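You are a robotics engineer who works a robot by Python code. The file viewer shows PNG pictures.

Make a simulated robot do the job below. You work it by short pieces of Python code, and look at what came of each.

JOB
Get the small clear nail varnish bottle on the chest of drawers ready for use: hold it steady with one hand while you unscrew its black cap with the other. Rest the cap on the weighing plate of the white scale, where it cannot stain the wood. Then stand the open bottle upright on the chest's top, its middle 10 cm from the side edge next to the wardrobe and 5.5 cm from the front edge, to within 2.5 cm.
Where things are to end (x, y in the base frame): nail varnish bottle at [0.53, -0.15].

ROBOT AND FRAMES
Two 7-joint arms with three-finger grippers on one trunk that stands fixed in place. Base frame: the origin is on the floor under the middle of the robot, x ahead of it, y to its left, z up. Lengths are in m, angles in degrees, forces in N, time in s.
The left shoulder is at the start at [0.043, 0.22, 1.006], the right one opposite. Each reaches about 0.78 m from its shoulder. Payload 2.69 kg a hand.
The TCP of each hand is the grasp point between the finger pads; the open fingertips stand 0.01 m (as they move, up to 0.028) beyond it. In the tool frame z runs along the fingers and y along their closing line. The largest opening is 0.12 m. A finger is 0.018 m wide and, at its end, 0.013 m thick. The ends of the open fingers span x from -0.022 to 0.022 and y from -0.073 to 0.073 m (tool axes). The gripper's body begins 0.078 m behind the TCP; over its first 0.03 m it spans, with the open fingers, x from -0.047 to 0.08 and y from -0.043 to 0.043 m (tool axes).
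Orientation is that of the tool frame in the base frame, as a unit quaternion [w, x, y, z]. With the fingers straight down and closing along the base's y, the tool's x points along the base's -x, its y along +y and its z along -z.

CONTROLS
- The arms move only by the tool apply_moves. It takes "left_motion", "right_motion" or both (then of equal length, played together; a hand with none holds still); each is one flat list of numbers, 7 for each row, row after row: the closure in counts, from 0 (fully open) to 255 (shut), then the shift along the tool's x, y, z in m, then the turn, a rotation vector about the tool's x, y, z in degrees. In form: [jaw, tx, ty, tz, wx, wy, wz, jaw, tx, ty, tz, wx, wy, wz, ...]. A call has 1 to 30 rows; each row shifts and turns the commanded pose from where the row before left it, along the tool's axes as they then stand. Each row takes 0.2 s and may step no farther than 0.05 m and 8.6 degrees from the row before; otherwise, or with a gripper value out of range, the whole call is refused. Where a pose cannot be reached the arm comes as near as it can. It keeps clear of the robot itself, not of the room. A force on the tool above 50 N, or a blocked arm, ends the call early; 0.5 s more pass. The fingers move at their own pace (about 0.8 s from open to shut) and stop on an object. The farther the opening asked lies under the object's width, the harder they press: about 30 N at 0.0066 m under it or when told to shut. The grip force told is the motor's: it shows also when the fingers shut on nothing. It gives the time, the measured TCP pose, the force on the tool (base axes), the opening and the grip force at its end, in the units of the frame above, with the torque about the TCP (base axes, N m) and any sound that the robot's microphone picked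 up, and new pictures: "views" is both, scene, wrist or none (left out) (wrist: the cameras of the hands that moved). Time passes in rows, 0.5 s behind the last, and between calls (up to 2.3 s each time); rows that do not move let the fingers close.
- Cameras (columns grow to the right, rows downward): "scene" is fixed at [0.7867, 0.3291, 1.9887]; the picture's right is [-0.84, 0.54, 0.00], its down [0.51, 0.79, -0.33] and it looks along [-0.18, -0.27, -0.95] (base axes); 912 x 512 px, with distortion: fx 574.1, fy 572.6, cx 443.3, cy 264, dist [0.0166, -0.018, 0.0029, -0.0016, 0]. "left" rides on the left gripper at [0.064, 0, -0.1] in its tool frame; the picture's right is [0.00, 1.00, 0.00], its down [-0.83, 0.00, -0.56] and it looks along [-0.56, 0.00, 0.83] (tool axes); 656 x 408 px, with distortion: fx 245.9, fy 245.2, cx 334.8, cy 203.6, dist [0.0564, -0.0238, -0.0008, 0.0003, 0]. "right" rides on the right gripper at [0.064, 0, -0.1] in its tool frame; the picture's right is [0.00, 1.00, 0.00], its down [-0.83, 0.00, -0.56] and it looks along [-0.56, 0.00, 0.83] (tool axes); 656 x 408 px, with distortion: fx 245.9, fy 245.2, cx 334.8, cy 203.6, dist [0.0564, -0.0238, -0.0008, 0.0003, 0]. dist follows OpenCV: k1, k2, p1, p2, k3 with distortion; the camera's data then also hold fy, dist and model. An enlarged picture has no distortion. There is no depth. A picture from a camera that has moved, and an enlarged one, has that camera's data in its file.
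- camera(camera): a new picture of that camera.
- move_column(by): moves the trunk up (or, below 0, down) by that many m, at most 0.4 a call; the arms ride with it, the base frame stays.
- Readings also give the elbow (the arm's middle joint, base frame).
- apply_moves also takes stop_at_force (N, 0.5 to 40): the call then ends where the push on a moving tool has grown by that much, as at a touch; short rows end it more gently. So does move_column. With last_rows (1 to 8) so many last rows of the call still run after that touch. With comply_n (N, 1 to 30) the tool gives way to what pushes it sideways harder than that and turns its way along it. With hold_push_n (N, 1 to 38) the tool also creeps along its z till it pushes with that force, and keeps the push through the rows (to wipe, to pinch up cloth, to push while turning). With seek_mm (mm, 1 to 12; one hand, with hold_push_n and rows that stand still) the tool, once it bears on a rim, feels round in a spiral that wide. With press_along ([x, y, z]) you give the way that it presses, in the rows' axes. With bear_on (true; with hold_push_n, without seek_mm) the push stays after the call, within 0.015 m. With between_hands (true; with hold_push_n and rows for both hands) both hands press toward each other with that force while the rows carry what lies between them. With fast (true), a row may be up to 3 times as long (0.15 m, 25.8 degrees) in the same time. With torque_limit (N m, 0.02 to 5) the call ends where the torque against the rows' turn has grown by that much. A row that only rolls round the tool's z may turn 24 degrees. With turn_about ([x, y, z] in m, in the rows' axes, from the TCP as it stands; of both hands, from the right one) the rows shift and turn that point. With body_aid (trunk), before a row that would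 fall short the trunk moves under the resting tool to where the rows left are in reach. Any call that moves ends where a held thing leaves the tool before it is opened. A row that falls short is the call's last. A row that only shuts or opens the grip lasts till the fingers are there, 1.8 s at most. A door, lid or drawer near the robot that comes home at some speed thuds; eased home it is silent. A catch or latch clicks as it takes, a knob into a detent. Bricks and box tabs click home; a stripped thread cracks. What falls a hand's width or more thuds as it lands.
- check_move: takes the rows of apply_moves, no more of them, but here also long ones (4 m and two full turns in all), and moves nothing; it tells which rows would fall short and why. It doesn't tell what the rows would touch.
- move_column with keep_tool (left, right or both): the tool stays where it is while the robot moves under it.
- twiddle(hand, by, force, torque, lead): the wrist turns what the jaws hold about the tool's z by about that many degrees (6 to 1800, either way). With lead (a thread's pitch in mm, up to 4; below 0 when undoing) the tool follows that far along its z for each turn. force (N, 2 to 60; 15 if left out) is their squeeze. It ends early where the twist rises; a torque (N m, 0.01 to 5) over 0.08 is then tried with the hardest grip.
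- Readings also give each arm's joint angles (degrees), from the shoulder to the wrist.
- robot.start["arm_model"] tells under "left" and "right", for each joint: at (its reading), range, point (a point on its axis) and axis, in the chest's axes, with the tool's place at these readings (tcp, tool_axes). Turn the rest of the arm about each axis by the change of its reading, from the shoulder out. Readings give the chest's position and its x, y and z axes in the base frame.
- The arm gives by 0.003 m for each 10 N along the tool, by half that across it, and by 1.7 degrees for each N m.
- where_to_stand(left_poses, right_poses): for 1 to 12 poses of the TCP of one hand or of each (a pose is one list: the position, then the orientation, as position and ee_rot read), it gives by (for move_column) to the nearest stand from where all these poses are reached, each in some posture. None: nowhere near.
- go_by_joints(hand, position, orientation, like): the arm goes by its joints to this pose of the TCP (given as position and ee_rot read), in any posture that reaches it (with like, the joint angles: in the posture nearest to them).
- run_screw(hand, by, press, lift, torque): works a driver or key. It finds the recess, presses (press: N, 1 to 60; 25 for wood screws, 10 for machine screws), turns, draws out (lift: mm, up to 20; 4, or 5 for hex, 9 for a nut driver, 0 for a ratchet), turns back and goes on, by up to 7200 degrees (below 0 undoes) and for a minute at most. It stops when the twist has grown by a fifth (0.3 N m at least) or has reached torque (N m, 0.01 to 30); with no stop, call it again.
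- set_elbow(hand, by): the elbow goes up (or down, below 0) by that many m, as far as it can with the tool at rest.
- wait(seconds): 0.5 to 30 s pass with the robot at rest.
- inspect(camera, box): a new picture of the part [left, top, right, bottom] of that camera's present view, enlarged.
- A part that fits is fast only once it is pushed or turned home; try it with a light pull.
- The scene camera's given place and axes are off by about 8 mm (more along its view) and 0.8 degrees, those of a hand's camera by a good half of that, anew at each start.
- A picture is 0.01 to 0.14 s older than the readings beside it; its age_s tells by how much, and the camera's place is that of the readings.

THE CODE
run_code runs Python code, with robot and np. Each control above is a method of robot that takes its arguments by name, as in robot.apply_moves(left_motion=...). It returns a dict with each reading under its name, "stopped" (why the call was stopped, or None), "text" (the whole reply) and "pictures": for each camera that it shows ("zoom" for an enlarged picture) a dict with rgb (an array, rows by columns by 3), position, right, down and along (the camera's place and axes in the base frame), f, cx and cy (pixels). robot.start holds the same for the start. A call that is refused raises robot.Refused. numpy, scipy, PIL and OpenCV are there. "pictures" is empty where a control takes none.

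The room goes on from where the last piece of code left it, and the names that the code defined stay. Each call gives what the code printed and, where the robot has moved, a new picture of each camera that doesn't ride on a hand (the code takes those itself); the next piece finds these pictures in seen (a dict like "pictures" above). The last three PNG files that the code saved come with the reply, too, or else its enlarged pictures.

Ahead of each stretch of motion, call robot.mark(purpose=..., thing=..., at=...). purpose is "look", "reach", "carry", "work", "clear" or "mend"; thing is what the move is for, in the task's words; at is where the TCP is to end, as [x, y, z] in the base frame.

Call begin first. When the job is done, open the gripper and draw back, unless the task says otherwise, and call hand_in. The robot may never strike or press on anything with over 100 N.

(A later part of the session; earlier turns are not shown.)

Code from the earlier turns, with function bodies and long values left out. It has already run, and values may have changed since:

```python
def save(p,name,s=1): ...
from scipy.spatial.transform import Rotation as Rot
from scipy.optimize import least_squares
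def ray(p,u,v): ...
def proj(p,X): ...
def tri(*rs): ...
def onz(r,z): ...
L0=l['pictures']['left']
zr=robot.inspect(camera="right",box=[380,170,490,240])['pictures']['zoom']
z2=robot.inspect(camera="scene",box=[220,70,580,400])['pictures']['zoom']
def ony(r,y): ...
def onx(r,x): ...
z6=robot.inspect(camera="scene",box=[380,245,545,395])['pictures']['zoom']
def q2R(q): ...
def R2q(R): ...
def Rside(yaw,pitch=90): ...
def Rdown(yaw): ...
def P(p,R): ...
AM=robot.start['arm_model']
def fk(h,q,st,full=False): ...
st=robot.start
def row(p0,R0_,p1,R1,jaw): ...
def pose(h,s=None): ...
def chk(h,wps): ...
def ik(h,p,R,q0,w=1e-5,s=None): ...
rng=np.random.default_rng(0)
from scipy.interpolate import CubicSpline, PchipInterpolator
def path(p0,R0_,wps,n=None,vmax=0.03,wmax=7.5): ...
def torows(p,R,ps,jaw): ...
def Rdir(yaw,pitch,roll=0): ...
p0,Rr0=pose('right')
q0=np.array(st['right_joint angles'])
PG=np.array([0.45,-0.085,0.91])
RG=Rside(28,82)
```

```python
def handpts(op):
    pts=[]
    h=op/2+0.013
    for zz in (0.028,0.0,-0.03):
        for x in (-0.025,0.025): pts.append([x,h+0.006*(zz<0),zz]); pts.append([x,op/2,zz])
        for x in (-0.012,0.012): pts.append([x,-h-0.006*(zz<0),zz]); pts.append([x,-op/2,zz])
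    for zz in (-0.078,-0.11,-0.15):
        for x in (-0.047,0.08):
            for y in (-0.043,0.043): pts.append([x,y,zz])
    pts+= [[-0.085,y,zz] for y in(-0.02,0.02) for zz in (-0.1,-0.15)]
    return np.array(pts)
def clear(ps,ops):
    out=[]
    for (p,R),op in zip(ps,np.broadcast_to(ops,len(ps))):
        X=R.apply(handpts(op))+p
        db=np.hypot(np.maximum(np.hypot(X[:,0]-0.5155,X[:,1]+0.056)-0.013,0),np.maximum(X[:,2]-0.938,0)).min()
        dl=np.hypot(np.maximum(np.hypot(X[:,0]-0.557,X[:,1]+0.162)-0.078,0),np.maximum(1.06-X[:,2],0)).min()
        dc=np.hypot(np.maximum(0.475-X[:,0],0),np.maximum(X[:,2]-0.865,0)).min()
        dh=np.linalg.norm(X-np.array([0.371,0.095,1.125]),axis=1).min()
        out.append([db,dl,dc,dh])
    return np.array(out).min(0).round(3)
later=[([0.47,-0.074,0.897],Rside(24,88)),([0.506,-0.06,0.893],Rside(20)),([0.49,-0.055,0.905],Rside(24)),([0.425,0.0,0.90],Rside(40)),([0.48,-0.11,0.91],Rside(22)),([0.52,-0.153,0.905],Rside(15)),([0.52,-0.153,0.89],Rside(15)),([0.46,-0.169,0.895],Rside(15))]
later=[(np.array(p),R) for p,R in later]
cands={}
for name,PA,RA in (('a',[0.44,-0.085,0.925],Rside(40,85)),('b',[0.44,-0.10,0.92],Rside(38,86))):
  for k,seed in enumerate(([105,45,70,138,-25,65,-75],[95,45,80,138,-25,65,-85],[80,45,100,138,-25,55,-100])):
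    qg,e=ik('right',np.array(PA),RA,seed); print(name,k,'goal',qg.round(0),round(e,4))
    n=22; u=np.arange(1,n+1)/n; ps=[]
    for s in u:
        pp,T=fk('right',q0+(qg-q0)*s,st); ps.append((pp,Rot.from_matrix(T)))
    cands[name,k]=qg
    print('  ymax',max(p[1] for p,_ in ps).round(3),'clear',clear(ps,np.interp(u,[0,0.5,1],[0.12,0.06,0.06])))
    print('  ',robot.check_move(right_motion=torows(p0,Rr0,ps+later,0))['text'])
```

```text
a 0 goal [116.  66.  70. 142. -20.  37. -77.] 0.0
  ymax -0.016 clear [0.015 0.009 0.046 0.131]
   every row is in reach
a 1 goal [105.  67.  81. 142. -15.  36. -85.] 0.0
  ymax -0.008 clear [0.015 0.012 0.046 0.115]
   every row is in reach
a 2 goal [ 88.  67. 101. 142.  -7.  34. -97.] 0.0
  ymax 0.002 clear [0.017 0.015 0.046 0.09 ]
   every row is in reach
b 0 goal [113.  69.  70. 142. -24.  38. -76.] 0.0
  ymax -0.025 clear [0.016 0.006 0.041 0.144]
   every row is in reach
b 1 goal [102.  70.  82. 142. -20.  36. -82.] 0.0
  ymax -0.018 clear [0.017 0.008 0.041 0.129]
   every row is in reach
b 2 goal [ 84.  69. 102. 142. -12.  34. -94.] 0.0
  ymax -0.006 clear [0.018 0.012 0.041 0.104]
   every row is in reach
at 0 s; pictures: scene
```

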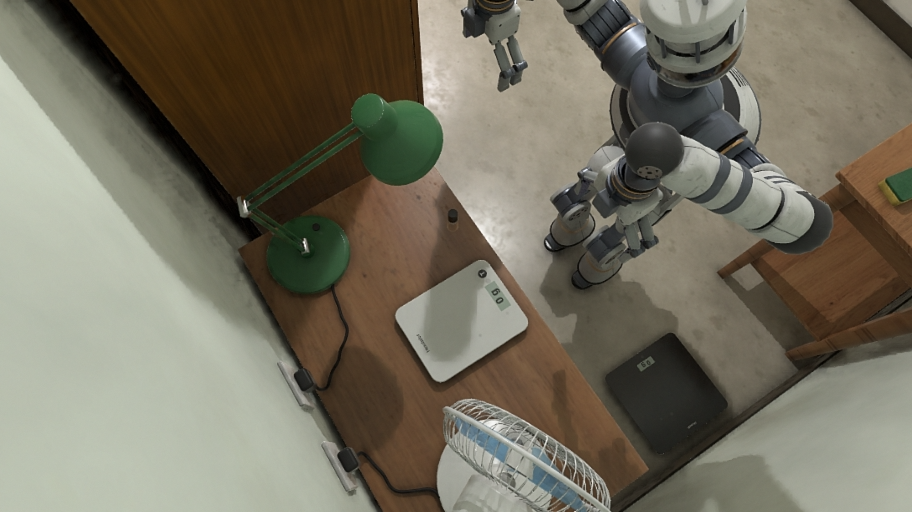

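```python
PA,RA=np.array([0.432,-0.095,0.922]),Rside(42,85)
qg,e=ik('right',PA,RA,[95,45,80,138,-25,65,-85]); print(qg.round(0),e)
def swing(n,ease=0.3):
    u=np.arange(1,n+1)/n; ps=[]
    for s in (1-ease)*u+ease*(3*u**2-2*u**3):
        pp,T=fk('right',q0+(qg-q0)*s,st); ps.append((pp+np.array([-0.035,-0.01,-0.005])*np.sin(np.pi*s**0.75),Rot.from_matrix(T)))
    return u,ps
u,ps=swing(22)
print(clear(ps,np.interp(u,[0,0.5,1],[0.12,0.06,0.06])))
q=q0.copy()
for p,R in ps:
    q,e=ik('right',p,R,q); print(p.round(3),R.as_matrix()[:,2].round(2),q.round(0),round(e,4))
rows=np.array(torows(p0,Rr0,ps,0)).reshape(-1,7); print(np.linalg.norm(rows[:,1:4],axis=1).max(),np.linalg.norm(rows[:,4:],axis=1).round(1))
print(robot.check_move(right_motion=torows(p0,Rr0,ps+later,0))['text'])
```

```text
[104.  71.  82. 142. -18.  30. -83.] 2.8545828896683766e-06
[0.033 0.04  0.043 0.142]
[ 0.348 -0.196  1.103] [-0.    0.07 -1.  ] [ 167.   40.   76.   89.  -45. -110.   48.] 0.0
[ 0.349 -0.183  1.085] [-0.01  0.15 -0.99] [ 165.   43.   78.   92.  -44. -105.   44.] 0.0
[ 0.35  -0.167  1.069] [-0.01  0.23 -0.97] [ 161.   45.   80.   96.  -44. -100.   39.] 0.0
[ 0.351 -0.151  1.052] [-0.02  0.32 -0.95] [158.  47.  81. 100. -43. -94.  35.] 0.0
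[ 0.351 -0.133  1.038] [-0.03  0.41 -0.91] [154.  50.  83. 103. -43. -87.  29.] 0.0
[ 0.351 -0.116  1.024] [-0.04  0.51 -0.86] [150.  52.  84. 107. -42. -81.  24.] 0.0
[ 0.351 -0.098  1.013] [-0.04  0.6  -0.8 ] [146.  54.  86. 110. -42. -74.  18.] 0.0
[ 0.351 -0.082  1.004] [-0.04  0.68 -0.73] [142.  56.  87. 113. -42. -66.  12.] 0.0
[ 0.352 -0.067  0.998] [-0.03  0.76 -0.65] [137.  57.  88. 116. -42. -59.   6.] 0.0
[ 0.354 -0.054  0.993] [-0.01  0.83 -0.56] [132.  59.  89. 119. -42. -52.  -0.] 0.0
[ 0.358 -0.044  0.989] [ 0.03  0.88 -0.47] [128.  61.  90. 122. -42. -44.  -6.] 0.0
[ 0.363 -0.037  0.986] [ 0.07  0.92 -0.39] [123.  62.  91. 124. -43. -37. -12.] 0.0
[ 0.37  -0.032  0.984] [ 0.13  0.94 -0.31] [119.  63.  92. 126. -44. -29. -17.] 0.0
[ 0.378 -0.031  0.981] [ 0.2   0.95 -0.23] [115.  64.  92. 128. -46. -22. -21.] 0.0
[ 0.387 -0.032  0.977] [ 0.27  0.95 -0.17] [113.  66.  91. 130. -49. -14. -23.] 0.0
[ 0.396 -0.037  0.972] [ 0.35  0.93 -0.12] [114.  66.  86. 132. -53.  -6. -24.] 0.0
[ 0.404 -0.043  0.966] [ 0.42  0.9  -0.09] [122.  67.  74. 134. -52.   3. -28.] 0.0
[ 0.413 -0.052  0.958] [ 0.5   0.86 -0.07] [128.  66.  65. 136. -47.  12. -36.] 0.0
[ 0.42  -0.062  0.95 ] [ 0.57  0.82 -0.06] [131.  66.  59. 138. -43.  19. -44.] 0.0
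[ 0.425 -0.073  0.941] [ 0.64  0.77 -0.06] [132.  66.  54. 139. -39.  25. -50.] 0.0
[ 0.429 -0.084  0.931] [ 0.69  0.72 -0.07] [134.  66.  51. 141. -36.  31. -56.] 0.0
[ 0.432 -0.095  0.922] [ 0.74  0.67 -0.09] [135.  66.  48. 142. -33.  36. -61.] 0.0
0.023209041490997322 [6.8 7.4 7.8 8.1 8.3 8.3 8.2 8.1 7.8 7.5 7.2 6.9 6.6 6.3 6.  5.8 5.6 5.4
 5.3 5.1 4.9 4.5]
every row is in reach
at 0 s; pictures: scene
```

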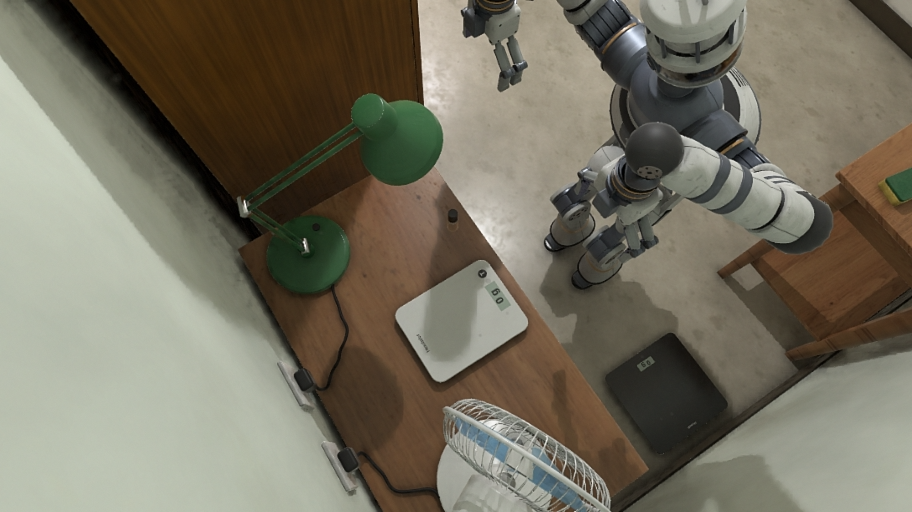

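```python
def zoom(cam,box): return robot.inspect(camera=cam,box=[int(b) for b in box])['pictures']['zoom']
R0z={'corner':zoom('right',[280,130,440,230]),'lamp':zoom('right',[300,260,420,340])}
L0z={'scale':zoom('left',[240,170,400,285]),'corner':zoom('left',[60,120,250,220])}
u,ps=swing(23)
jaw=np.interp(u,[0,0.1,0.55,1],[0,0,128,128])
rows=torows(p0,Rr0,ps,jaw)
print(robot.check_move(right_motion=torows(p0,Rr0,ps+later[:7],0))['text'])
robot.mark(purpose="reach",thing="nail varnish bottle",at=[0.506,-0.06,0.893])
st=robot.apply_moves(right_motion=rows,views="wrist")
print(st['text'])
R1=st['pictures']['right']; save(R1,'r.png',1.5); stA=st
```

```text
every row is in reach
time: 5.2
left_position: [0.371, 0.164, 1.1295]
left_ee_rot: [0.001, 0.0, 1.0, 0.0]
left_force: [-0.3, -0.5, 0.4]
left_torque: [0.02, 0.03, -0.05]
left_grip_width: 0.1199
left_gripper_force: 0.1
left_joint angles: [169.6, 27.5, 71.1, 74.8, -43.6, -112.4, 48.3]
left_elbow: [0.1952, 0.3301, 1.2278]
right_position: [0.4318, -0.0951, 0.922]
right_ee_rot: [0.631, -0.266, 0.688, 0.24]
right_force: [-0.1, -0.6, 0.0]
right_torque: [-0.03, 0.02, 0.01]
right_grip_width: 0.0597
right_gripper_force: 0.2
right_joint angles: [141.3, 62.4, 39.5, 142.1, -36.7, 38.7, -55.5]
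right_elbow: [0.1864, -0.469, 1.0613]
right joints allow a turn about the tool's z of: [310.0, -190.0]
trunk travel left (down, up): [-0.374, 0.064]
chest position: [0.0231, 0.0006, 1.0134]
chest axes: [[0.9254, 0.0, -0.3791], [0.0, 1.0, 0.0], [0.3791, 0.0, 0.9254]]
at 5 s; pictures: scene, r.png
```

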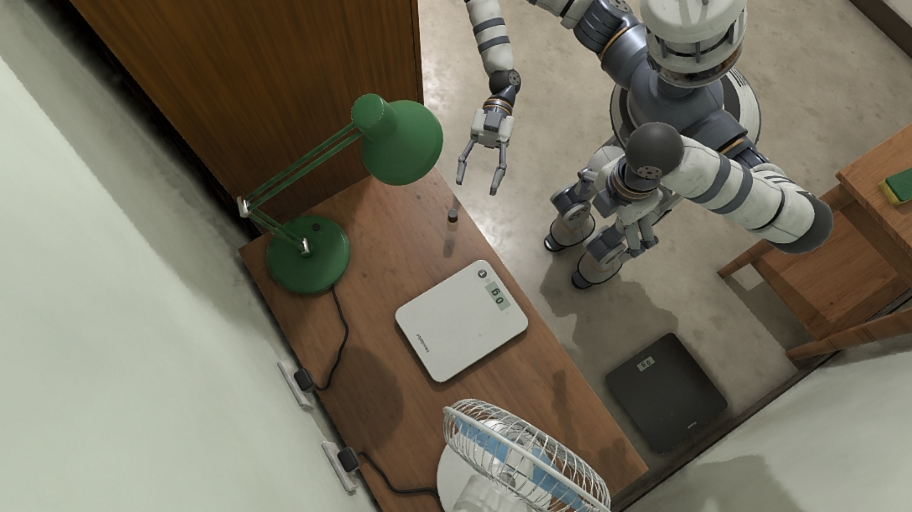

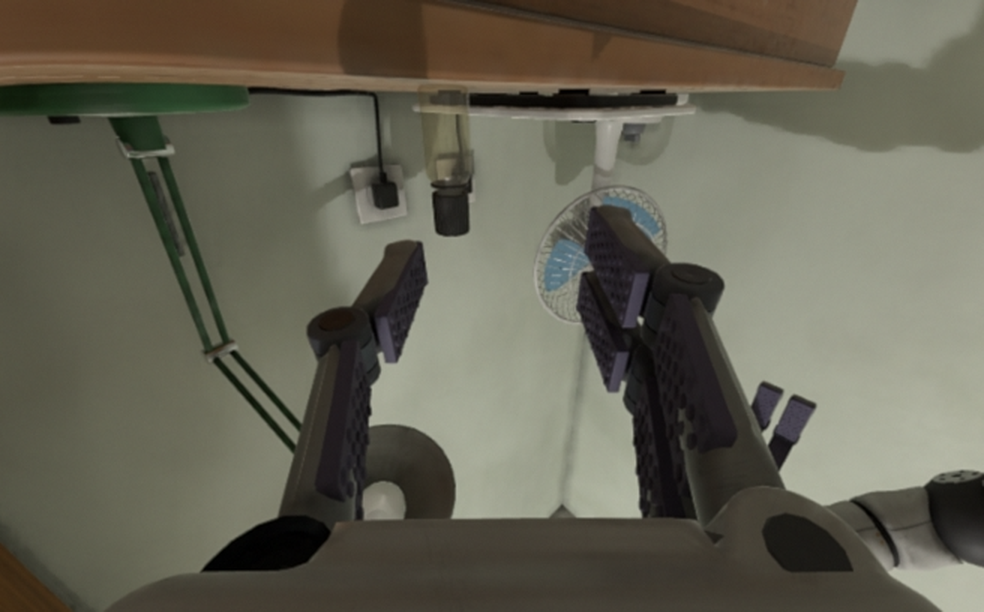

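```python
print(R1['position'])
b1=zoom('right',[225,45,385,165]); save(b1,'a.png',1.5)
f1=zoom('right',[220,125,470,280]); save(f1,'b.png',2)
s1=zoom('scene',[420,140,540,240]); save(s1,'c.png',1.5)
for p in (b1,f1,s1): print(p['rgb'].shape,p['f'],p['cx'],p['cy'],p['along'])
print('shade',tri(ray(z2,458,113),ray(R1,392/1.5,487/1.5)))
```

```text
[ 0.3553 -0.1661  0.8663]
(412, 656, 3) 861.1 430.4 545.4 [0.648  0.5911 0.4802]
(412, 656, 3) 653.4 301.9 208.5 [0.648  0.5911 0.4802]
(514, 912, 3) 2937.5 267.7 637.0 [-0.177  -0.274  -0.9453]
shade (array([ 0.5895, -0.0956,  1.1972]), [0.0108, 0.0108])
at 5 s; pictures: a.png, b.png, c.png
```

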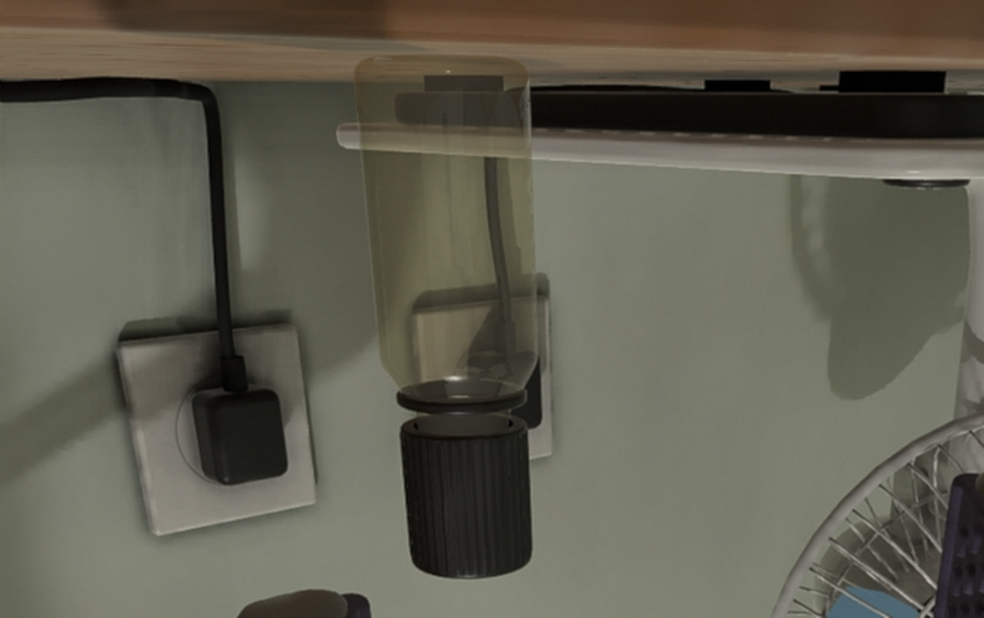

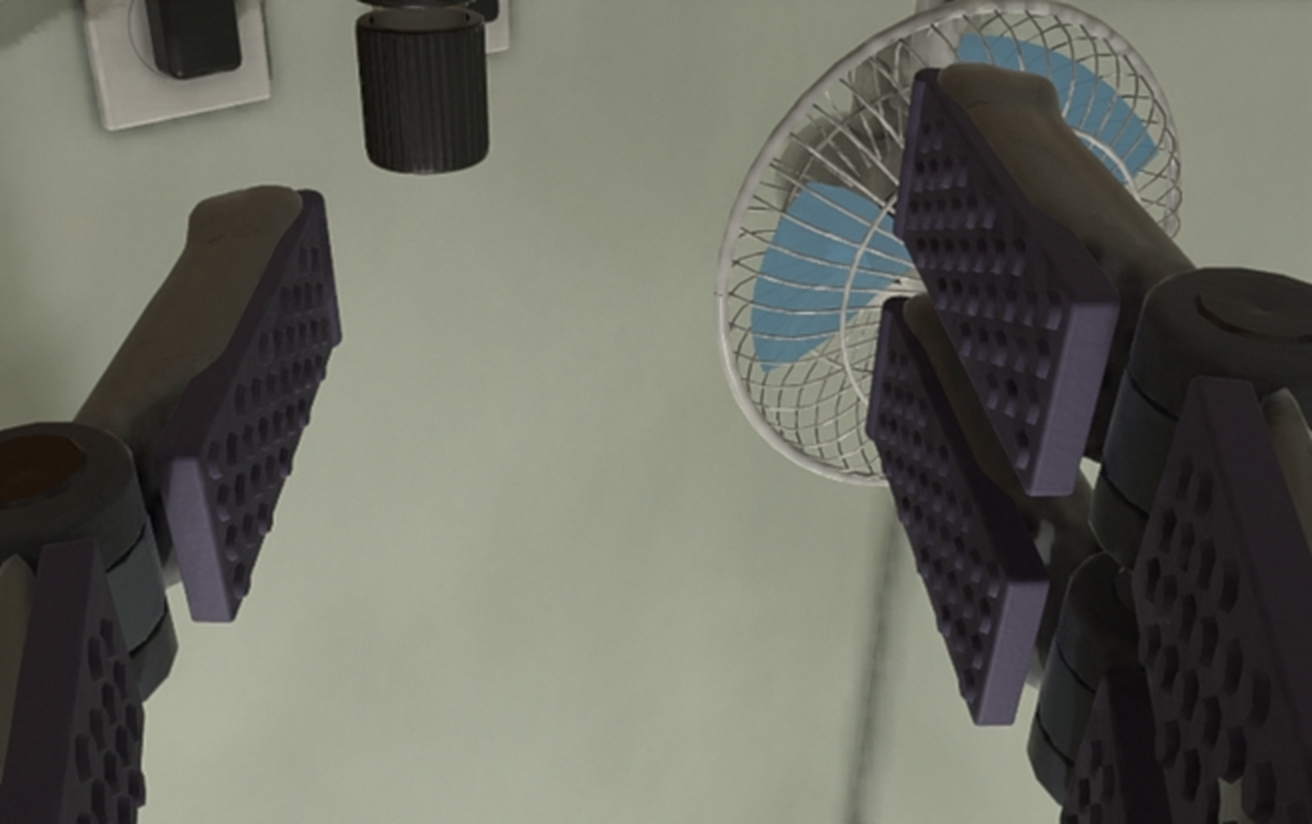

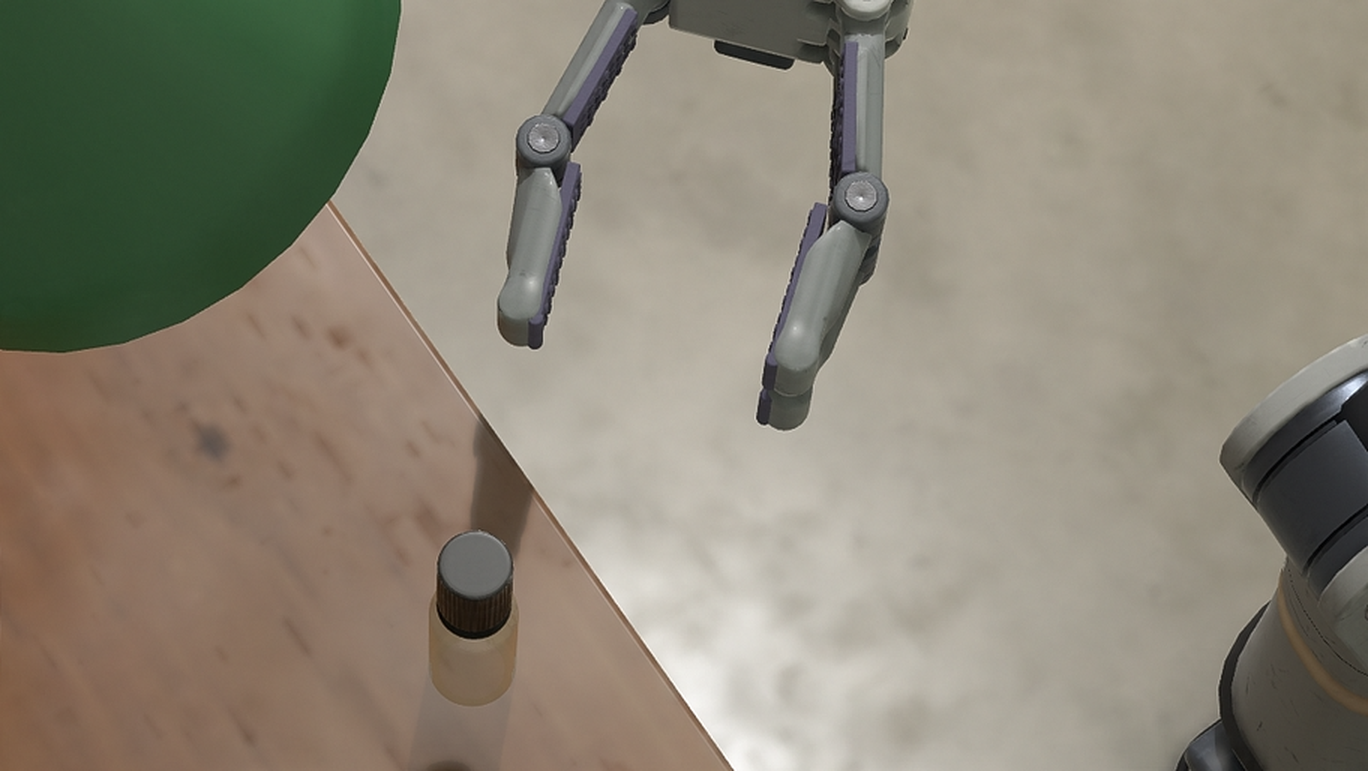

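```python
CT=np.array([0.064,0,-0.1])
def camtool(p,s,h):
    P_,R_=pose(h,s); return R_.inv().apply(np.array(p['position'])-P_),R_.inv().apply(np.array([p['right'],p['down'],p['along']]))
print(camtool(f1,stA,'right'))
CA=np.array([[0,1,0],[-0.831,0,-0.5563],[-0.5563,0,0.831]])
def corr(p,c):
    A=np.array([p['right'],p['down'],p['along']],float); Rt=A.T@CA
    o=dict(p); o['position']=np.array(p['position'])+Rt@c[:3]
    B=(Rt@Rot.from_rotvec(c[3:6]).as_matrix()@CA.T).T
    o['right'],o['down'],o['along']=B; return o
def toolcam(p):
    o=dict(p); o['position']=CT; o['right'],o['down'],o['along']=CA; return o
uv=np.array([(322,193),(342,338),(198,458),(234,622),(917,70),(894,232),(1072,305),(1030,494),(885,299),(866,433),(1007,582),(976,724)])/2-0.25
def padpts(h,w,c,zt,zb):
    o=[]
    for xc,y in ((0,-h),(c,h),(-c,h)):
        for zz in (zt,zb):
            for sx in (1,-1): o.append([xc+sx*w/2,y,zz])
    return np.array(o)
def fitcam(p,uv,op):
    def f(x):
        r=(proj(corr(toolcam(p),x[:6]),padpts(*x[6:]))-uv).ravel()/1.0
        return np.r_[r,x[:3]/0.004,x[3:6]/0.008,(x[6]-op/2-0.0005)/0.0005]
    return least_squares(f,np.r_[np.zeros(6),op/2,0.018,0.013,0.025,-0.015],x_scale=0.001)
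r_=fitcam(f1,uv,0.0597); print(r_.x.round(4),np.abs(r_.fun).max()); cR=r_.x[:6]
for c in (np.zeros(6),cR):
    B=corr(b1,c); Zr=corr(zr,c)
    top=tri(ray(B,471/1.5,561/1.5),ray(Zr,350,338)); bot=tri(ray(B,442/1.5,58/1.5),ray(Zr,268,189))
    print('top',top,'bot',bot)
    ax=(top[0]+bot[0])/2
    def hh(u,v):
        o,d=ray(B,u/1.5,v/1.5); t=((ax-o)[:2]@d[:2])/(d[:2]@d[:2]); X=o+t*d; return round(X[2],4),round(np.linalg.norm((X-ax)[:2]),4)
    for n_,a in dict(base=(442,58),bodyL=(366,215),bodyR=(534,215),shL=(381,358),shR=(537,356),ringL=(397,399),ringR=(527,397),capbL=(400,432),capbR=(528,428),captL=(409,563),captR=(533,559)).items(): print(n_,hh(*a))
    print('scale button',tri(ray(B,926/1.5,185/1.5),ray(z6,523,98)),tri(ray(B,926/1.5,185/1.5),ray(L0,427/1.5,297/1.5)))
```

```text
(array([ 0.06471035, -0.00128954, -0.09902852]), array([[ 4.24129604e-03,  9.99998587e-01, -8.76012966e-04],
       [-8.31265313e-01,  2.88786941e-03, -5.55890114e-01],
       [-5.55838914e-01,  3.21316213e-03,  8.31220805e-01]]))
[-0.0022 -0.0023 -0.     -0.012   0.0215 -0.0028  0.0304  0.0164  0.0124
  0.0271 -0.021 ] 3.824942140468238
top (array([ 0.5218, -0.0526,  0.9293]), [0.0001, 0.0001]) bot (array([ 0.5213, -0.0531,  0.8604]), [0.0002, 0.0002])
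base (np.float64(0.8604), np.float64(0.0002))
bodyL (np.float64(0.8793), np.float64(0.0115))
bodyR (np.float64(0.8793), np.float64(0.0118))
shL (np.float64(0.8982), np.float64(0.0111))
shR (np.float64(0.8982), np.float64(0.0116))
ringL (np.float64(0.9041), np.float64(0.0093))
ringR (np.float64(0.9041), np.float64(0.0099))
capbL (np.float64(0.9089), np.float64(0.0092))
capbR (np.float64(0.9086), np.float64(0.0099))
captL (np.float64(0.9291), np.float64(0.0095))
captR (np.float64(0.929), np.float64(0.01))
scale button (array([0.5259, 0.0659, 0.8787]), [0.0027, 0.0027]) (array([0.534 , 0.0765, 0.8775]), [0.003, 0.003])
top (array([ 0.5184, -0.0521,  0.926 ]), [0.0017, 0.0017]) bot (array([ 0.516 , -0.0533,  0.8586]), [0.0025, 0.0025])
base (np.float64(0.8585), np.float64(0.0023))
bodyL (np.float64(0.8771), np.float64(0.0137))
bodyR (np.float64(0.877), np.float64(0.0091))
shL (np.float64(0.8956), np.float64(0.0132))
shR (np.float64(0.8955), np.float64(0.009))
ringL (np.float64(0.9013), np.float64(0.0114))
ringR (np.float64(0.9012), np.float64(0.0074))
capbL (np.float64(0.9059), np.float64(0.0113))
capbR (np.float64(0.9057), np.float64(0.0074))
captL (np.float64(0.9255), np.float64(0.0114))
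captR (np.float64(0.9255), np.float64(0.0076))
scale button (array([0.5245, 0.0652, 0.8747]), [0.0022, 0.0022]) (array([0.5344, 0.0768, 0.8741]), [0.0013, 0.0013])
at 5 s; pictures: none, as the robot has not moved
```

```python
BOT=np.array([0.5205,-0.0528,0.860])
RGp=Rside(24,88); zt=RGp.as_matrix()[:,2]
PGp=BOT+[0,0,0.0285]-0.011*zt
p,R=pose('right')
ps=path(p,R,[(PGp-0.04*zt+[0,0,0.008],Rside(28,87)),(PGp,RGp)],vmax=0.014,wmax=5)
for a,b in ps: print(a.round(3),b.inv().apply(BOT+[0,0,0.03]-a).round(3))
rows=torows(p,R,ps,np.linspace(128,145,len(ps)))
c=robot.check_move(right_motion=rows); print(c['text'])
if c['text'].startswith('every'):
    robot.mark(purpose="reach",thing="nail varnish bottle",at=[float(a) for a in PGp])
    st=robot.apply_moves(right_motion=rows,views="wrist"); print(st['text']); stB=st
    R2=st['pictures']['right']; save(R2,'r.png',1.5)
    b2=zoom('right',[215,100,455,250]); save(b2,'a.png',2)
    s2=zoom('scene',[410,160,510,240]); save(s2,'c.png')
```

```text
[ 0.436 -0.093  0.919] [ 0.021 -0.023  0.092]
[ 0.443 -0.089  0.914] [ 0.017 -0.017  0.085]
[ 0.452 -0.084  0.908] [ 0.013 -0.011  0.075]
[ 0.463 -0.079  0.903] [ 0.009 -0.006  0.063]
[ 0.475 -0.073  0.898] [ 0.005 -0.003  0.05 ]
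[ 0.486 -0.068  0.894] [ 0.003 -0.002  0.038]
[ 0.497 -0.063  0.891] [ 0.    -0.001  0.026]
[ 0.505 -0.06   0.89 ] [-0.001 -0.     0.017]
[ 0.51  -0.057  0.889] [-0.001  0.     0.011]
every row is in reach
time: 7.3
left_position: [0.371, 0.1639, 1.1295]
left_ee_rot: [0.001, 0.0, 1.0, 0.0]
left_force: [1.3, -0.7, -0.2]
left_torque: [0.02, 0.01, -0.01]
left_grip_width: 0.1199
left_gripper_force: 0.1
left_joint angles: [169.6, 27.4, 71.1, 74.8, -43.6, -112.4, 48.3]
left_elbow: [0.1952, 0.3301, 1.2278]
right_position: [0.5121, -0.0559, 0.8888]
right_ee_rot: [0.676, -0.148, 0.706, 0.147]
right_force: [0.5, -0.5, -0.4]
right_torque: [0.01, 0.02, -0.01]
right_grip_width: 0.052
right_gripper_force: 0.1
right_joint angles: [125.9, 35.2, 49.4, 127.8, -22.0, 70.1, -55.8]
right_elbow: [0.289, -0.3704, 1.0476]
right joints allow a turn about the tool's z of: [320.0, -170.0]
trunk travel left (down, up): [-0.374, 0.064]
chest position: [0.0231, 0.0006, 1.0134]
chest axes: [[0.9254, 0.0, -0.379], [0.0, 1.0, 0.0001], [0.379, 0.0, 0.9254]]
at 7 s; pictures: scene, r.png, a.png, c.png
```

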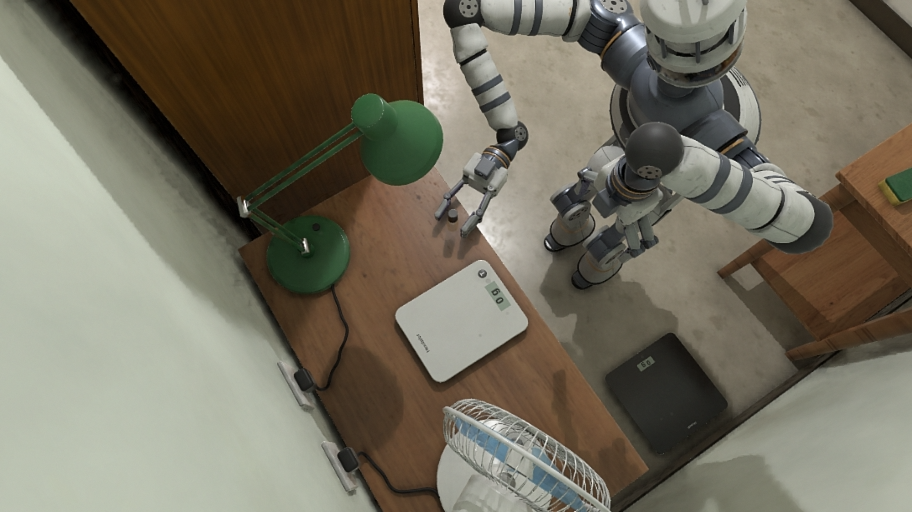

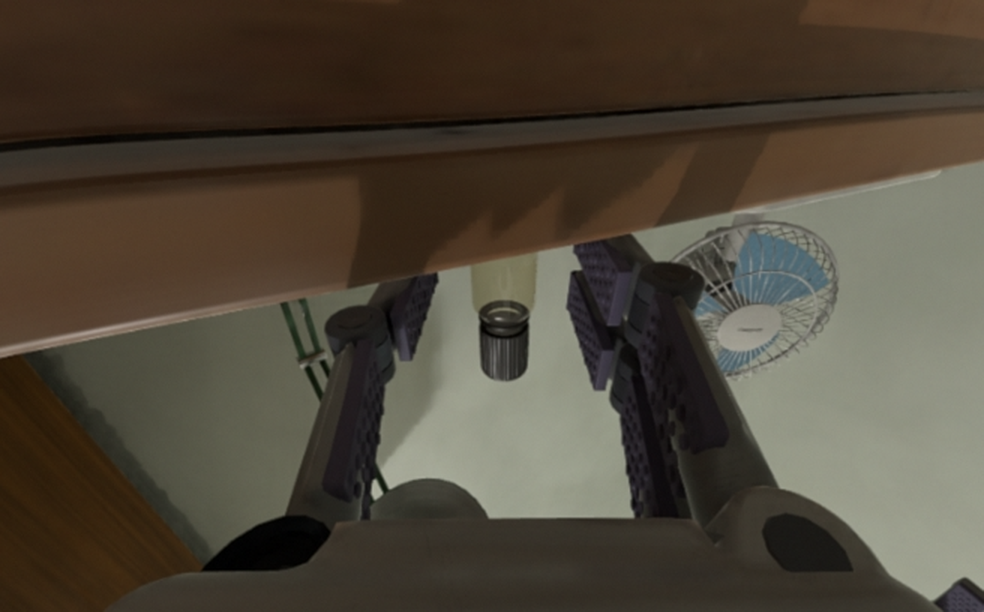

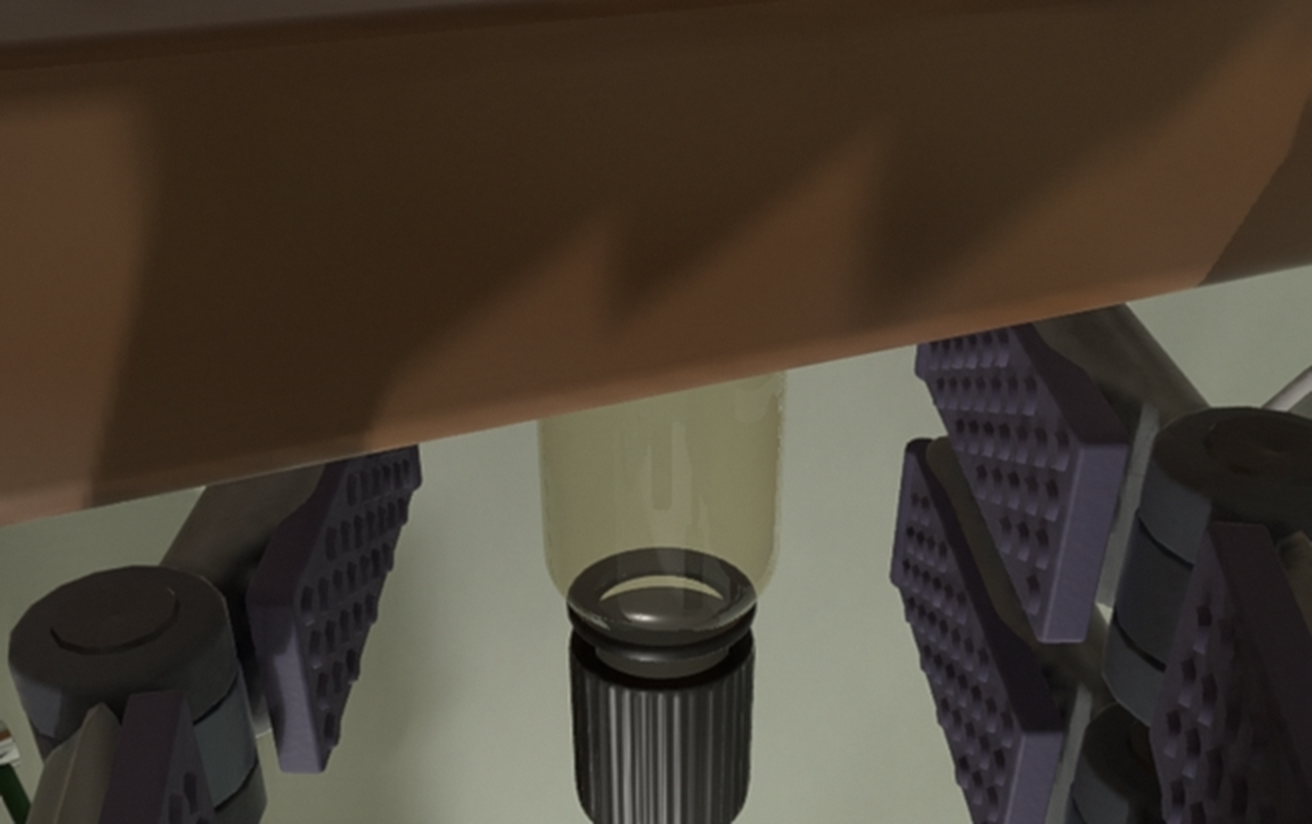

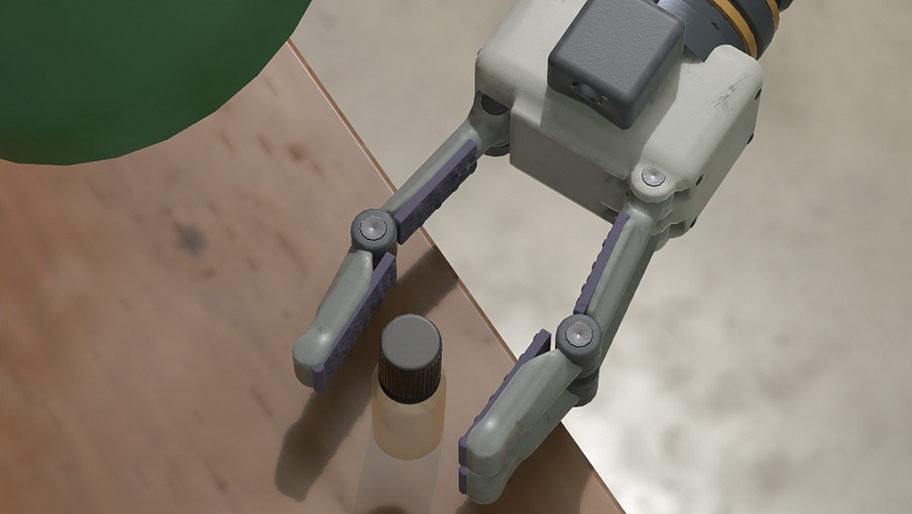

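```python
X,e=tri(ray(b2,661/2,600/2),ray(b1,462/1.5,398/1.5),ray(zr,316,274)); print(X,e)
X2,e=tri(ray(b2,661/2,600/2),ray(b1,462/1.5,398/1.5)); print(X2,e)
p,R=pose('right'); print('ring in tool',R.inv().apply(X2-p).round(4), 'dia',94/b2['f']*((X2-b2['position'])@b2['along']))
print(R.as_matrix().round(3))
def edge(p,a,b):
    o,d1=ray(p,*a);_,d2=ray(p,*b);n=np.cross(d1,d2);n/=np.linalg.norm(n);return n,n@o
pl=[edge(b2,(0,525/2),(1312/2,265/2)),edge(b1,(0,27/1.5),(984/1.5,57/1.5)),edge(zr,(0,23),(460,23))]
for y in (-0.1,-0.05):
    A=np.array([[n[0],n[2]] for n,_ in pl]); b=np.array([c-n[1]*y for n,c in pl]); print(y,np.linalg.lstsq(A,b,rcond=None)[0],np.linalg.solve(A[:2],b[:2]))
def ontooly(pic,u,v,y):
    o,d=ray(toolcam(pic),u,v); return (o+d*(y-o[1])/d[1]).round(4)
for a in [(908,441),(891,578),(1085,446),(1040,640),(1025,731)]: print(ontooly(b2,a[0]/2,a[1]/2,0.0265))
for a in [(422,484),(296,603),(323,771)]: print(ontooly(b2,a[0]/2,a[1]/2,-0.0265))
```

```text
[ 0.5214 -0.0522  0.903 ] [0.0014, 0.0013, 0.0008]
[ 0.5261 -0.0492  0.9054] [0.0002, 0.0002]
ring in tool [-0.0172  0.0005  0.0148] dia 0.019549268731563426
[[-0.041 -0.408  0.912]
 [-0.01   0.913  0.408]
 [-0.999  0.007 -0.042]]
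-0.1 [0.46967511 0.85780874] [0.4814298  0.86054216]
-0.05 [0.46970073 0.85724945] [0.48115495 0.85991301]
[-0.0041  0.0265  0.0255]
[-0.0218  0.0265  0.0259]
[ 0.0237  0.0265 -0.0264]
[ 0.0079  0.0265 -0.0252]
[ 0.0002  0.0265 -0.0258]
[-0.0139 -0.0265  0.0333]
[ 0.0061 -0.0265 -0.0184]
[-0.0097 -0.0265 -0.0192]
at 7 s; pictures: none, as the robot has not moved
```

```python
robot.mark(purpose="reach",thing="nail varnish bottle",at=[0.512,-0.056,0.887])
st=robot.apply_moves(right_motion=[170,0.002,0,0,0,0,0, 195,0,0,0,0,0,0, 255,0,0,0,0,0,0],views="wrist"); print(st['text']); stC=st
b3=zoom('right',[235,135,435,275]); save(b3,'a.png',2)
s3=zoom('scene',[410,160,510,240]); save(s3,'c.png')
```

```text
time: 8.4
left_position: [0.371, 0.164, 1.1294]
left_ee_rot: [0.001, 0.0, 1.0, 0.0]
left_force: [0.2, 0.6, -0.7]
left_mean force: [0.0, -0.02, -0.23]
left_torque: [0.0, -0.03, 0.0]
left_grip_width: 0.1199
left_gripper_force: 0.1
left_joint angles: [169.6, 27.5, 71.1, 74.8, -43.6, -112.3, 48.3]
left_elbow: [0.1952, 0.3301, 1.2278]
right_position: [0.5102, -0.0548, 0.887]
right_ee_rot: [0.679, -0.15, 0.704, 0.145]
right_force: [0.8, 0.0, -0.1]
right_mean force: [0.12, -0.06, 0.39]
right_torque: [0.03, 0.01, -0.01]
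right_grip_width: 0.0232
right_gripper_force: 29.5
right_joint angles: [125.6, 34.9, 49.2, 127.6, -22.6, 70.6, -55.9]
right_elbow: [0.2918, -0.3677, 1.0464]
right joints allow a turn about the tool's z of: [320.0, -170.0]
trunk travel left (down, up): [-0.374, 0.064]
chest position: [0.0231, 0.0006, 1.0134]
chest axes: [[0.9254, 0.0, -0.379], [0.0, 1.0, 0.0], [0.379, 0.0, 0.9254]]
at 8 s; pictures: scene, a.png, c.png
```

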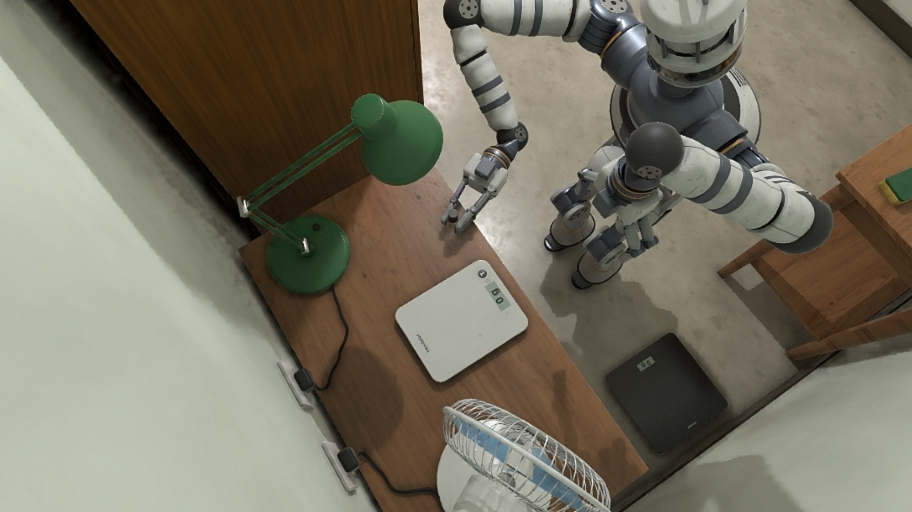

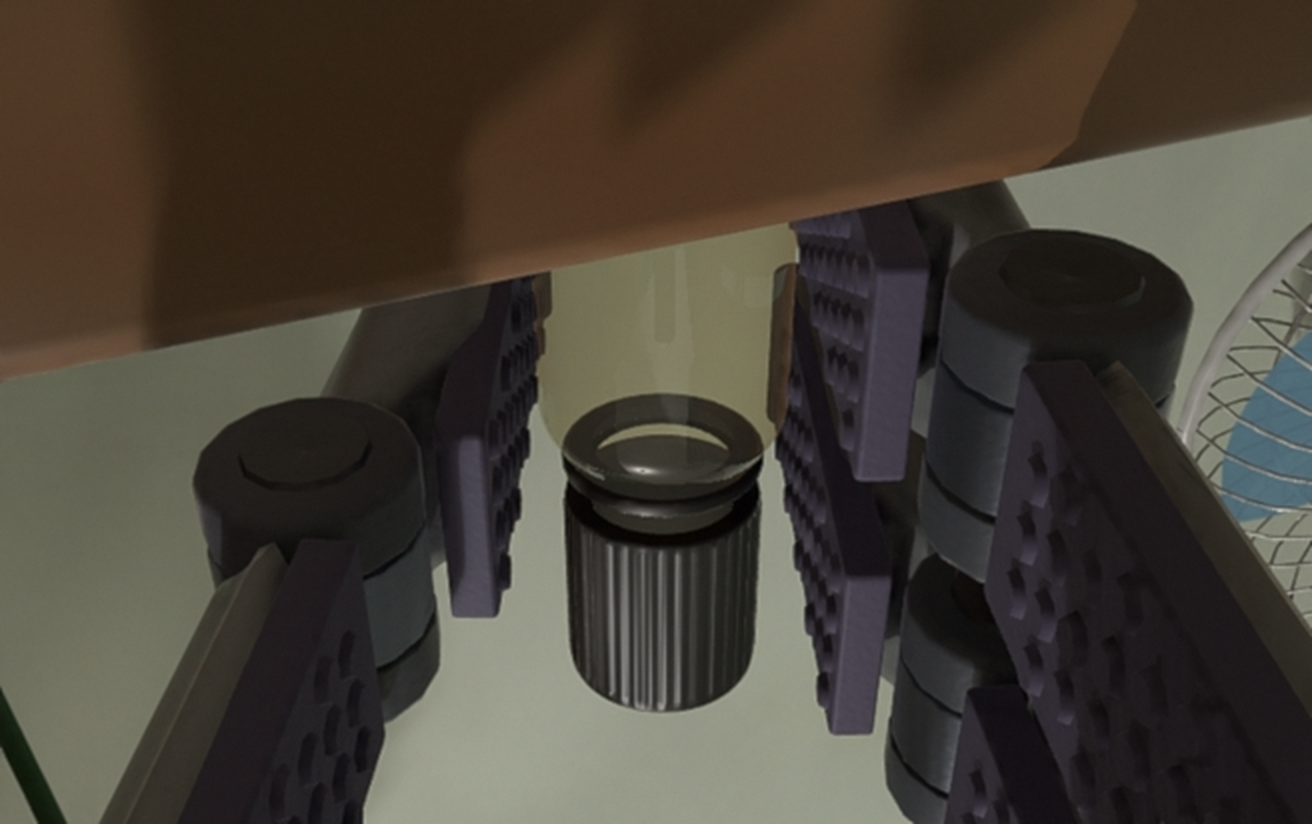

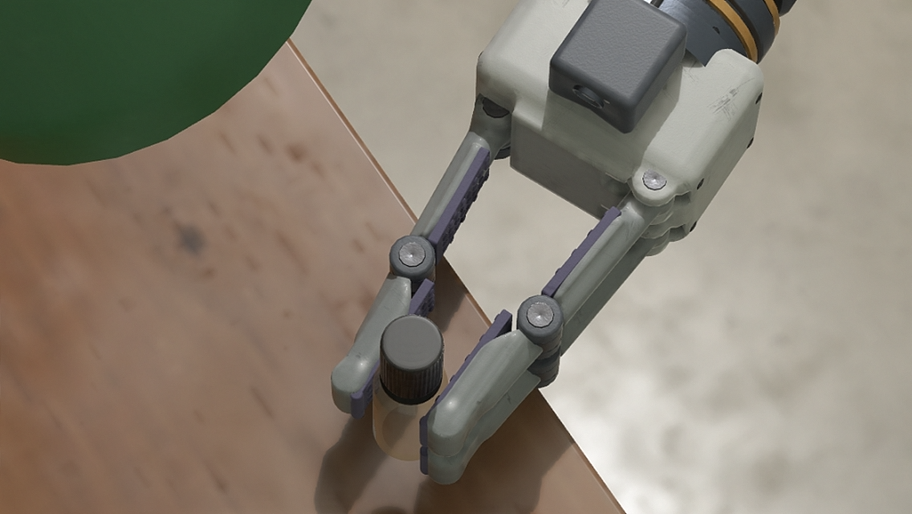

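```python
print('lamp elbow',tri(ray(z2,213,213),ray(R1,220/1.5,352/1.5)),'pivot',tri(ray(z2,307,275),ray(R1,146/1.5,150/1.5)))
print('bulb',[ony(ray(R1,383/1.5,503/1.5),y) for y in(-0.16,-0.14,-0.12,-0.10)])
def rimres(x):
    c=x[:3]; n=np.array([x[3],x[4],1.]); n/=np.linalg.norm(n); r=[]
    for pic,uvs,s in ((z2,[(500,62),(520,95),(518,130),(495,165),(455,180),(420,168),(398,140)],1),(R1,[(370,426),(400,424),(430,438),(450,465),(456,490),(450,515)],1.5)):
        for a in uvs:
            o,d=ray(pic,a[0]/s,a[1]/s); X=o+d*((c-o)@n)/(d@n); r.append(np.linalg.norm(X-c)-x[5])
    return np.r_[r,0.003*x[4],0.001*x[3]]
r_=least_squares(rimres,[0.57,-0.13,1.15,0.2,0,0.07]); print(r_.x.round(3),np.abs(r_.fun).max())
pr,Rr=pose('right'); pl_,Rl=pose('left'); RGRASP=Rr; PGRASP=pr.copy()
def Rz(a): return Rot.from_euler('z',a,degrees=True)
CAPT=Rr.inv().apply(np.array([0.5215,-0.0505,0.929])-pr); print('cap top in right tool',CAPT.round(4))
RW=Rz(11)*Rr; PW=np.array([0.44,0.03,0.902]); capW=PW+RW.apply(CAPT); print(capW)
n=16
psr=path(pr,Rr,[(pr+[-0.008,0.003,0.012],Rz(1)*Rr),(PW,RW)],n=n)
psl=path(pl_,Rl,[(capW+[-0.02,0.035,0.115],Rdown(-40)),(capW+[0,0,0.05],Rdown(-55))],n=n)
rr=torows(pr,Rr,psr,255); rl=torows(pl_,Rl,psl,np.interp(np.arange(n),[0,10],[10,165]))
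print(robot.check_move(right_motion=rr,left_motion=rl)['text'])
print(ik('left',*psl[-1],st['left_joint angles']))
for a,b in zip(psr,psl): print(a[0].round(3),b[0].round(3))
```

```text
lamp elbow (array([ 0.8468, -0.1719,  1.1352]), [0.0054, 0.0054]) pivot (array([ 0.7984, -0.1621,  0.909 ]), [0.0044, 0.0044])
bulb [array([ 0.377, -0.16 ,  0.897]), array([ 0.4481, -0.14  ,  0.9976]), array([ 0.5192, -0.12  ,  1.0981]), array([ 0.5904, -0.1   ,  1.1987])]
[ 0.585 -0.113  1.191  0.873  0.413  0.073] 0.005525884712720003
cap top in right tool [-0.0424 -0.0007  0.0105]
[0.45027191 0.03637714 0.944     ]
every row is in reach
(array([147.41109374,   9.99376459,  76.05255043,  68.67251569,
       -55.38804777, -96.48061542,   1.36608936]), np.float64(2.2903233044588633e-06))
[ 0.508 -0.054  0.89 ] [0.374 0.159 1.128]
[ 0.506 -0.053  0.896] [0.378 0.153 1.126]
[ 0.502 -0.052  0.899] [0.384 0.145 1.123]
[ 0.498 -0.049  0.9  ] [0.39  0.136 1.118]
[ 0.493 -0.046  0.9  ] [0.397 0.125 1.111]
[ 0.488 -0.042  0.9  ] [0.403 0.115 1.103]
[ 0.482 -0.036  0.901] [0.41  0.104 1.094]
[ 0.477 -0.03   0.901] [0.417 0.093 1.083]
[ 0.471 -0.022  0.902] [0.423 0.083 1.072]
[ 0.465 -0.014  0.902] [0.429 0.073 1.061]
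[ 0.46  -0.005  0.902] [0.435 0.064 1.049]
[0.454 0.003 0.902] [0.439 0.056 1.036]
[0.45  0.012 0.902] [0.443 0.049 1.022]
[0.446 0.019 0.902] [0.446 0.044 1.01 ]
[0.442 0.026 0.902] [0.449 0.039 1.001]
[0.44  0.03  0.902] [0.45  0.036 0.994]
at 8 s; pictures: scene
```

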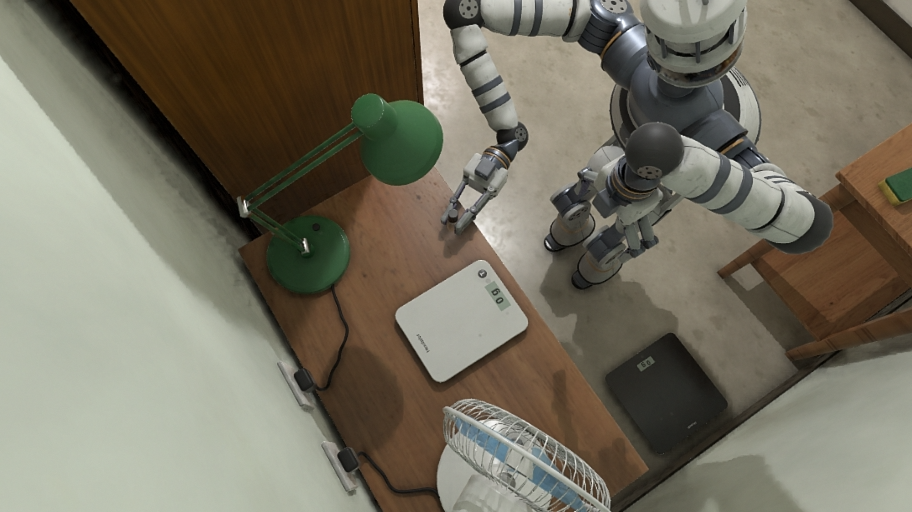

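```python
n=14
psr=path(pr,Rr,[(pr+[-0.008,0.003,0.012],Rz(1)*Rr),(PW,RW)],n=n-2); psr+= [psr[-1]]*2
psl=path(pl_,Rl,[(capW+[-0.018,0.03,0.105],Rdown(-42)),(capW+[0,0,0.04],Rdown(-55))],n=n)
rr=torows(pr,Rr,psr,255); rl=torows(pl_,Rl,psl,np.interp(np.arange(n),[0,10],[15,170]))
robot.mark(purpose="carry",thing="nail varnish bottle, clear of the lamp and under the left hand",at=[float(a) for a in PW])
st=robot.apply_moves(right_motion=rr,left_motion=rl,views="wrist"); print(st['text']); stD=st
save(st['pictures']['left'],'l.png',1.5); save(st['pictures']['right'],'r.png',1.5)
s4=zoom('scene',[470,130,630,280]); save(s4,'c.png')
```

```text
time: 11.7
left_position: [0.4506, 0.0369, 0.984]
left_ee_rot: [0.0, 0.462, 0.887, 0.001]
left_force: [0.4, -0.5, -0.2]
left_torque: [-0.05, 0.0, -0.02]
left_grip_width: 0.0403
left_gripper_force: 0.1
left_joint angles: [145.6, 11.1, 77.2, 71.0, -57.3, -95.7, 2.8]
left_elbow: [0.2895, 0.2488, 1.1607]
right_position: [0.4407, 0.0289, 0.9033]
right_ee_rot: [0.66, -0.218, 0.687, 0.211]
right_force: [0.3, 0.1, -0.4]
right_torque: [0.01, 0.0, 0.01]
right_grip_width: 0.0232
right_gripper_force: 30.0
right_joint angles: [125.8, 24.7, 52.8, 134.9, -20.1, 75.9, -58.6]
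right_elbow: [0.3129, -0.3231, 1.0552]
left joints allow a turn about the tool's z of: [180.0, -190.0]
right joints allow a turn about the tool's z of: [340.0, -170.0]
trunk travel left (down, up): [-0.374, 0.064]
chest position: [0.025, 0.0009, 1.0152]
chest axes: [[0.9261, 0.0, -0.3772], [0.0, 1.0, 0.0], [0.3772, 0.0, 0.9261]]
at 12 s; pictures: scene, l.png, r.png, c.png
```

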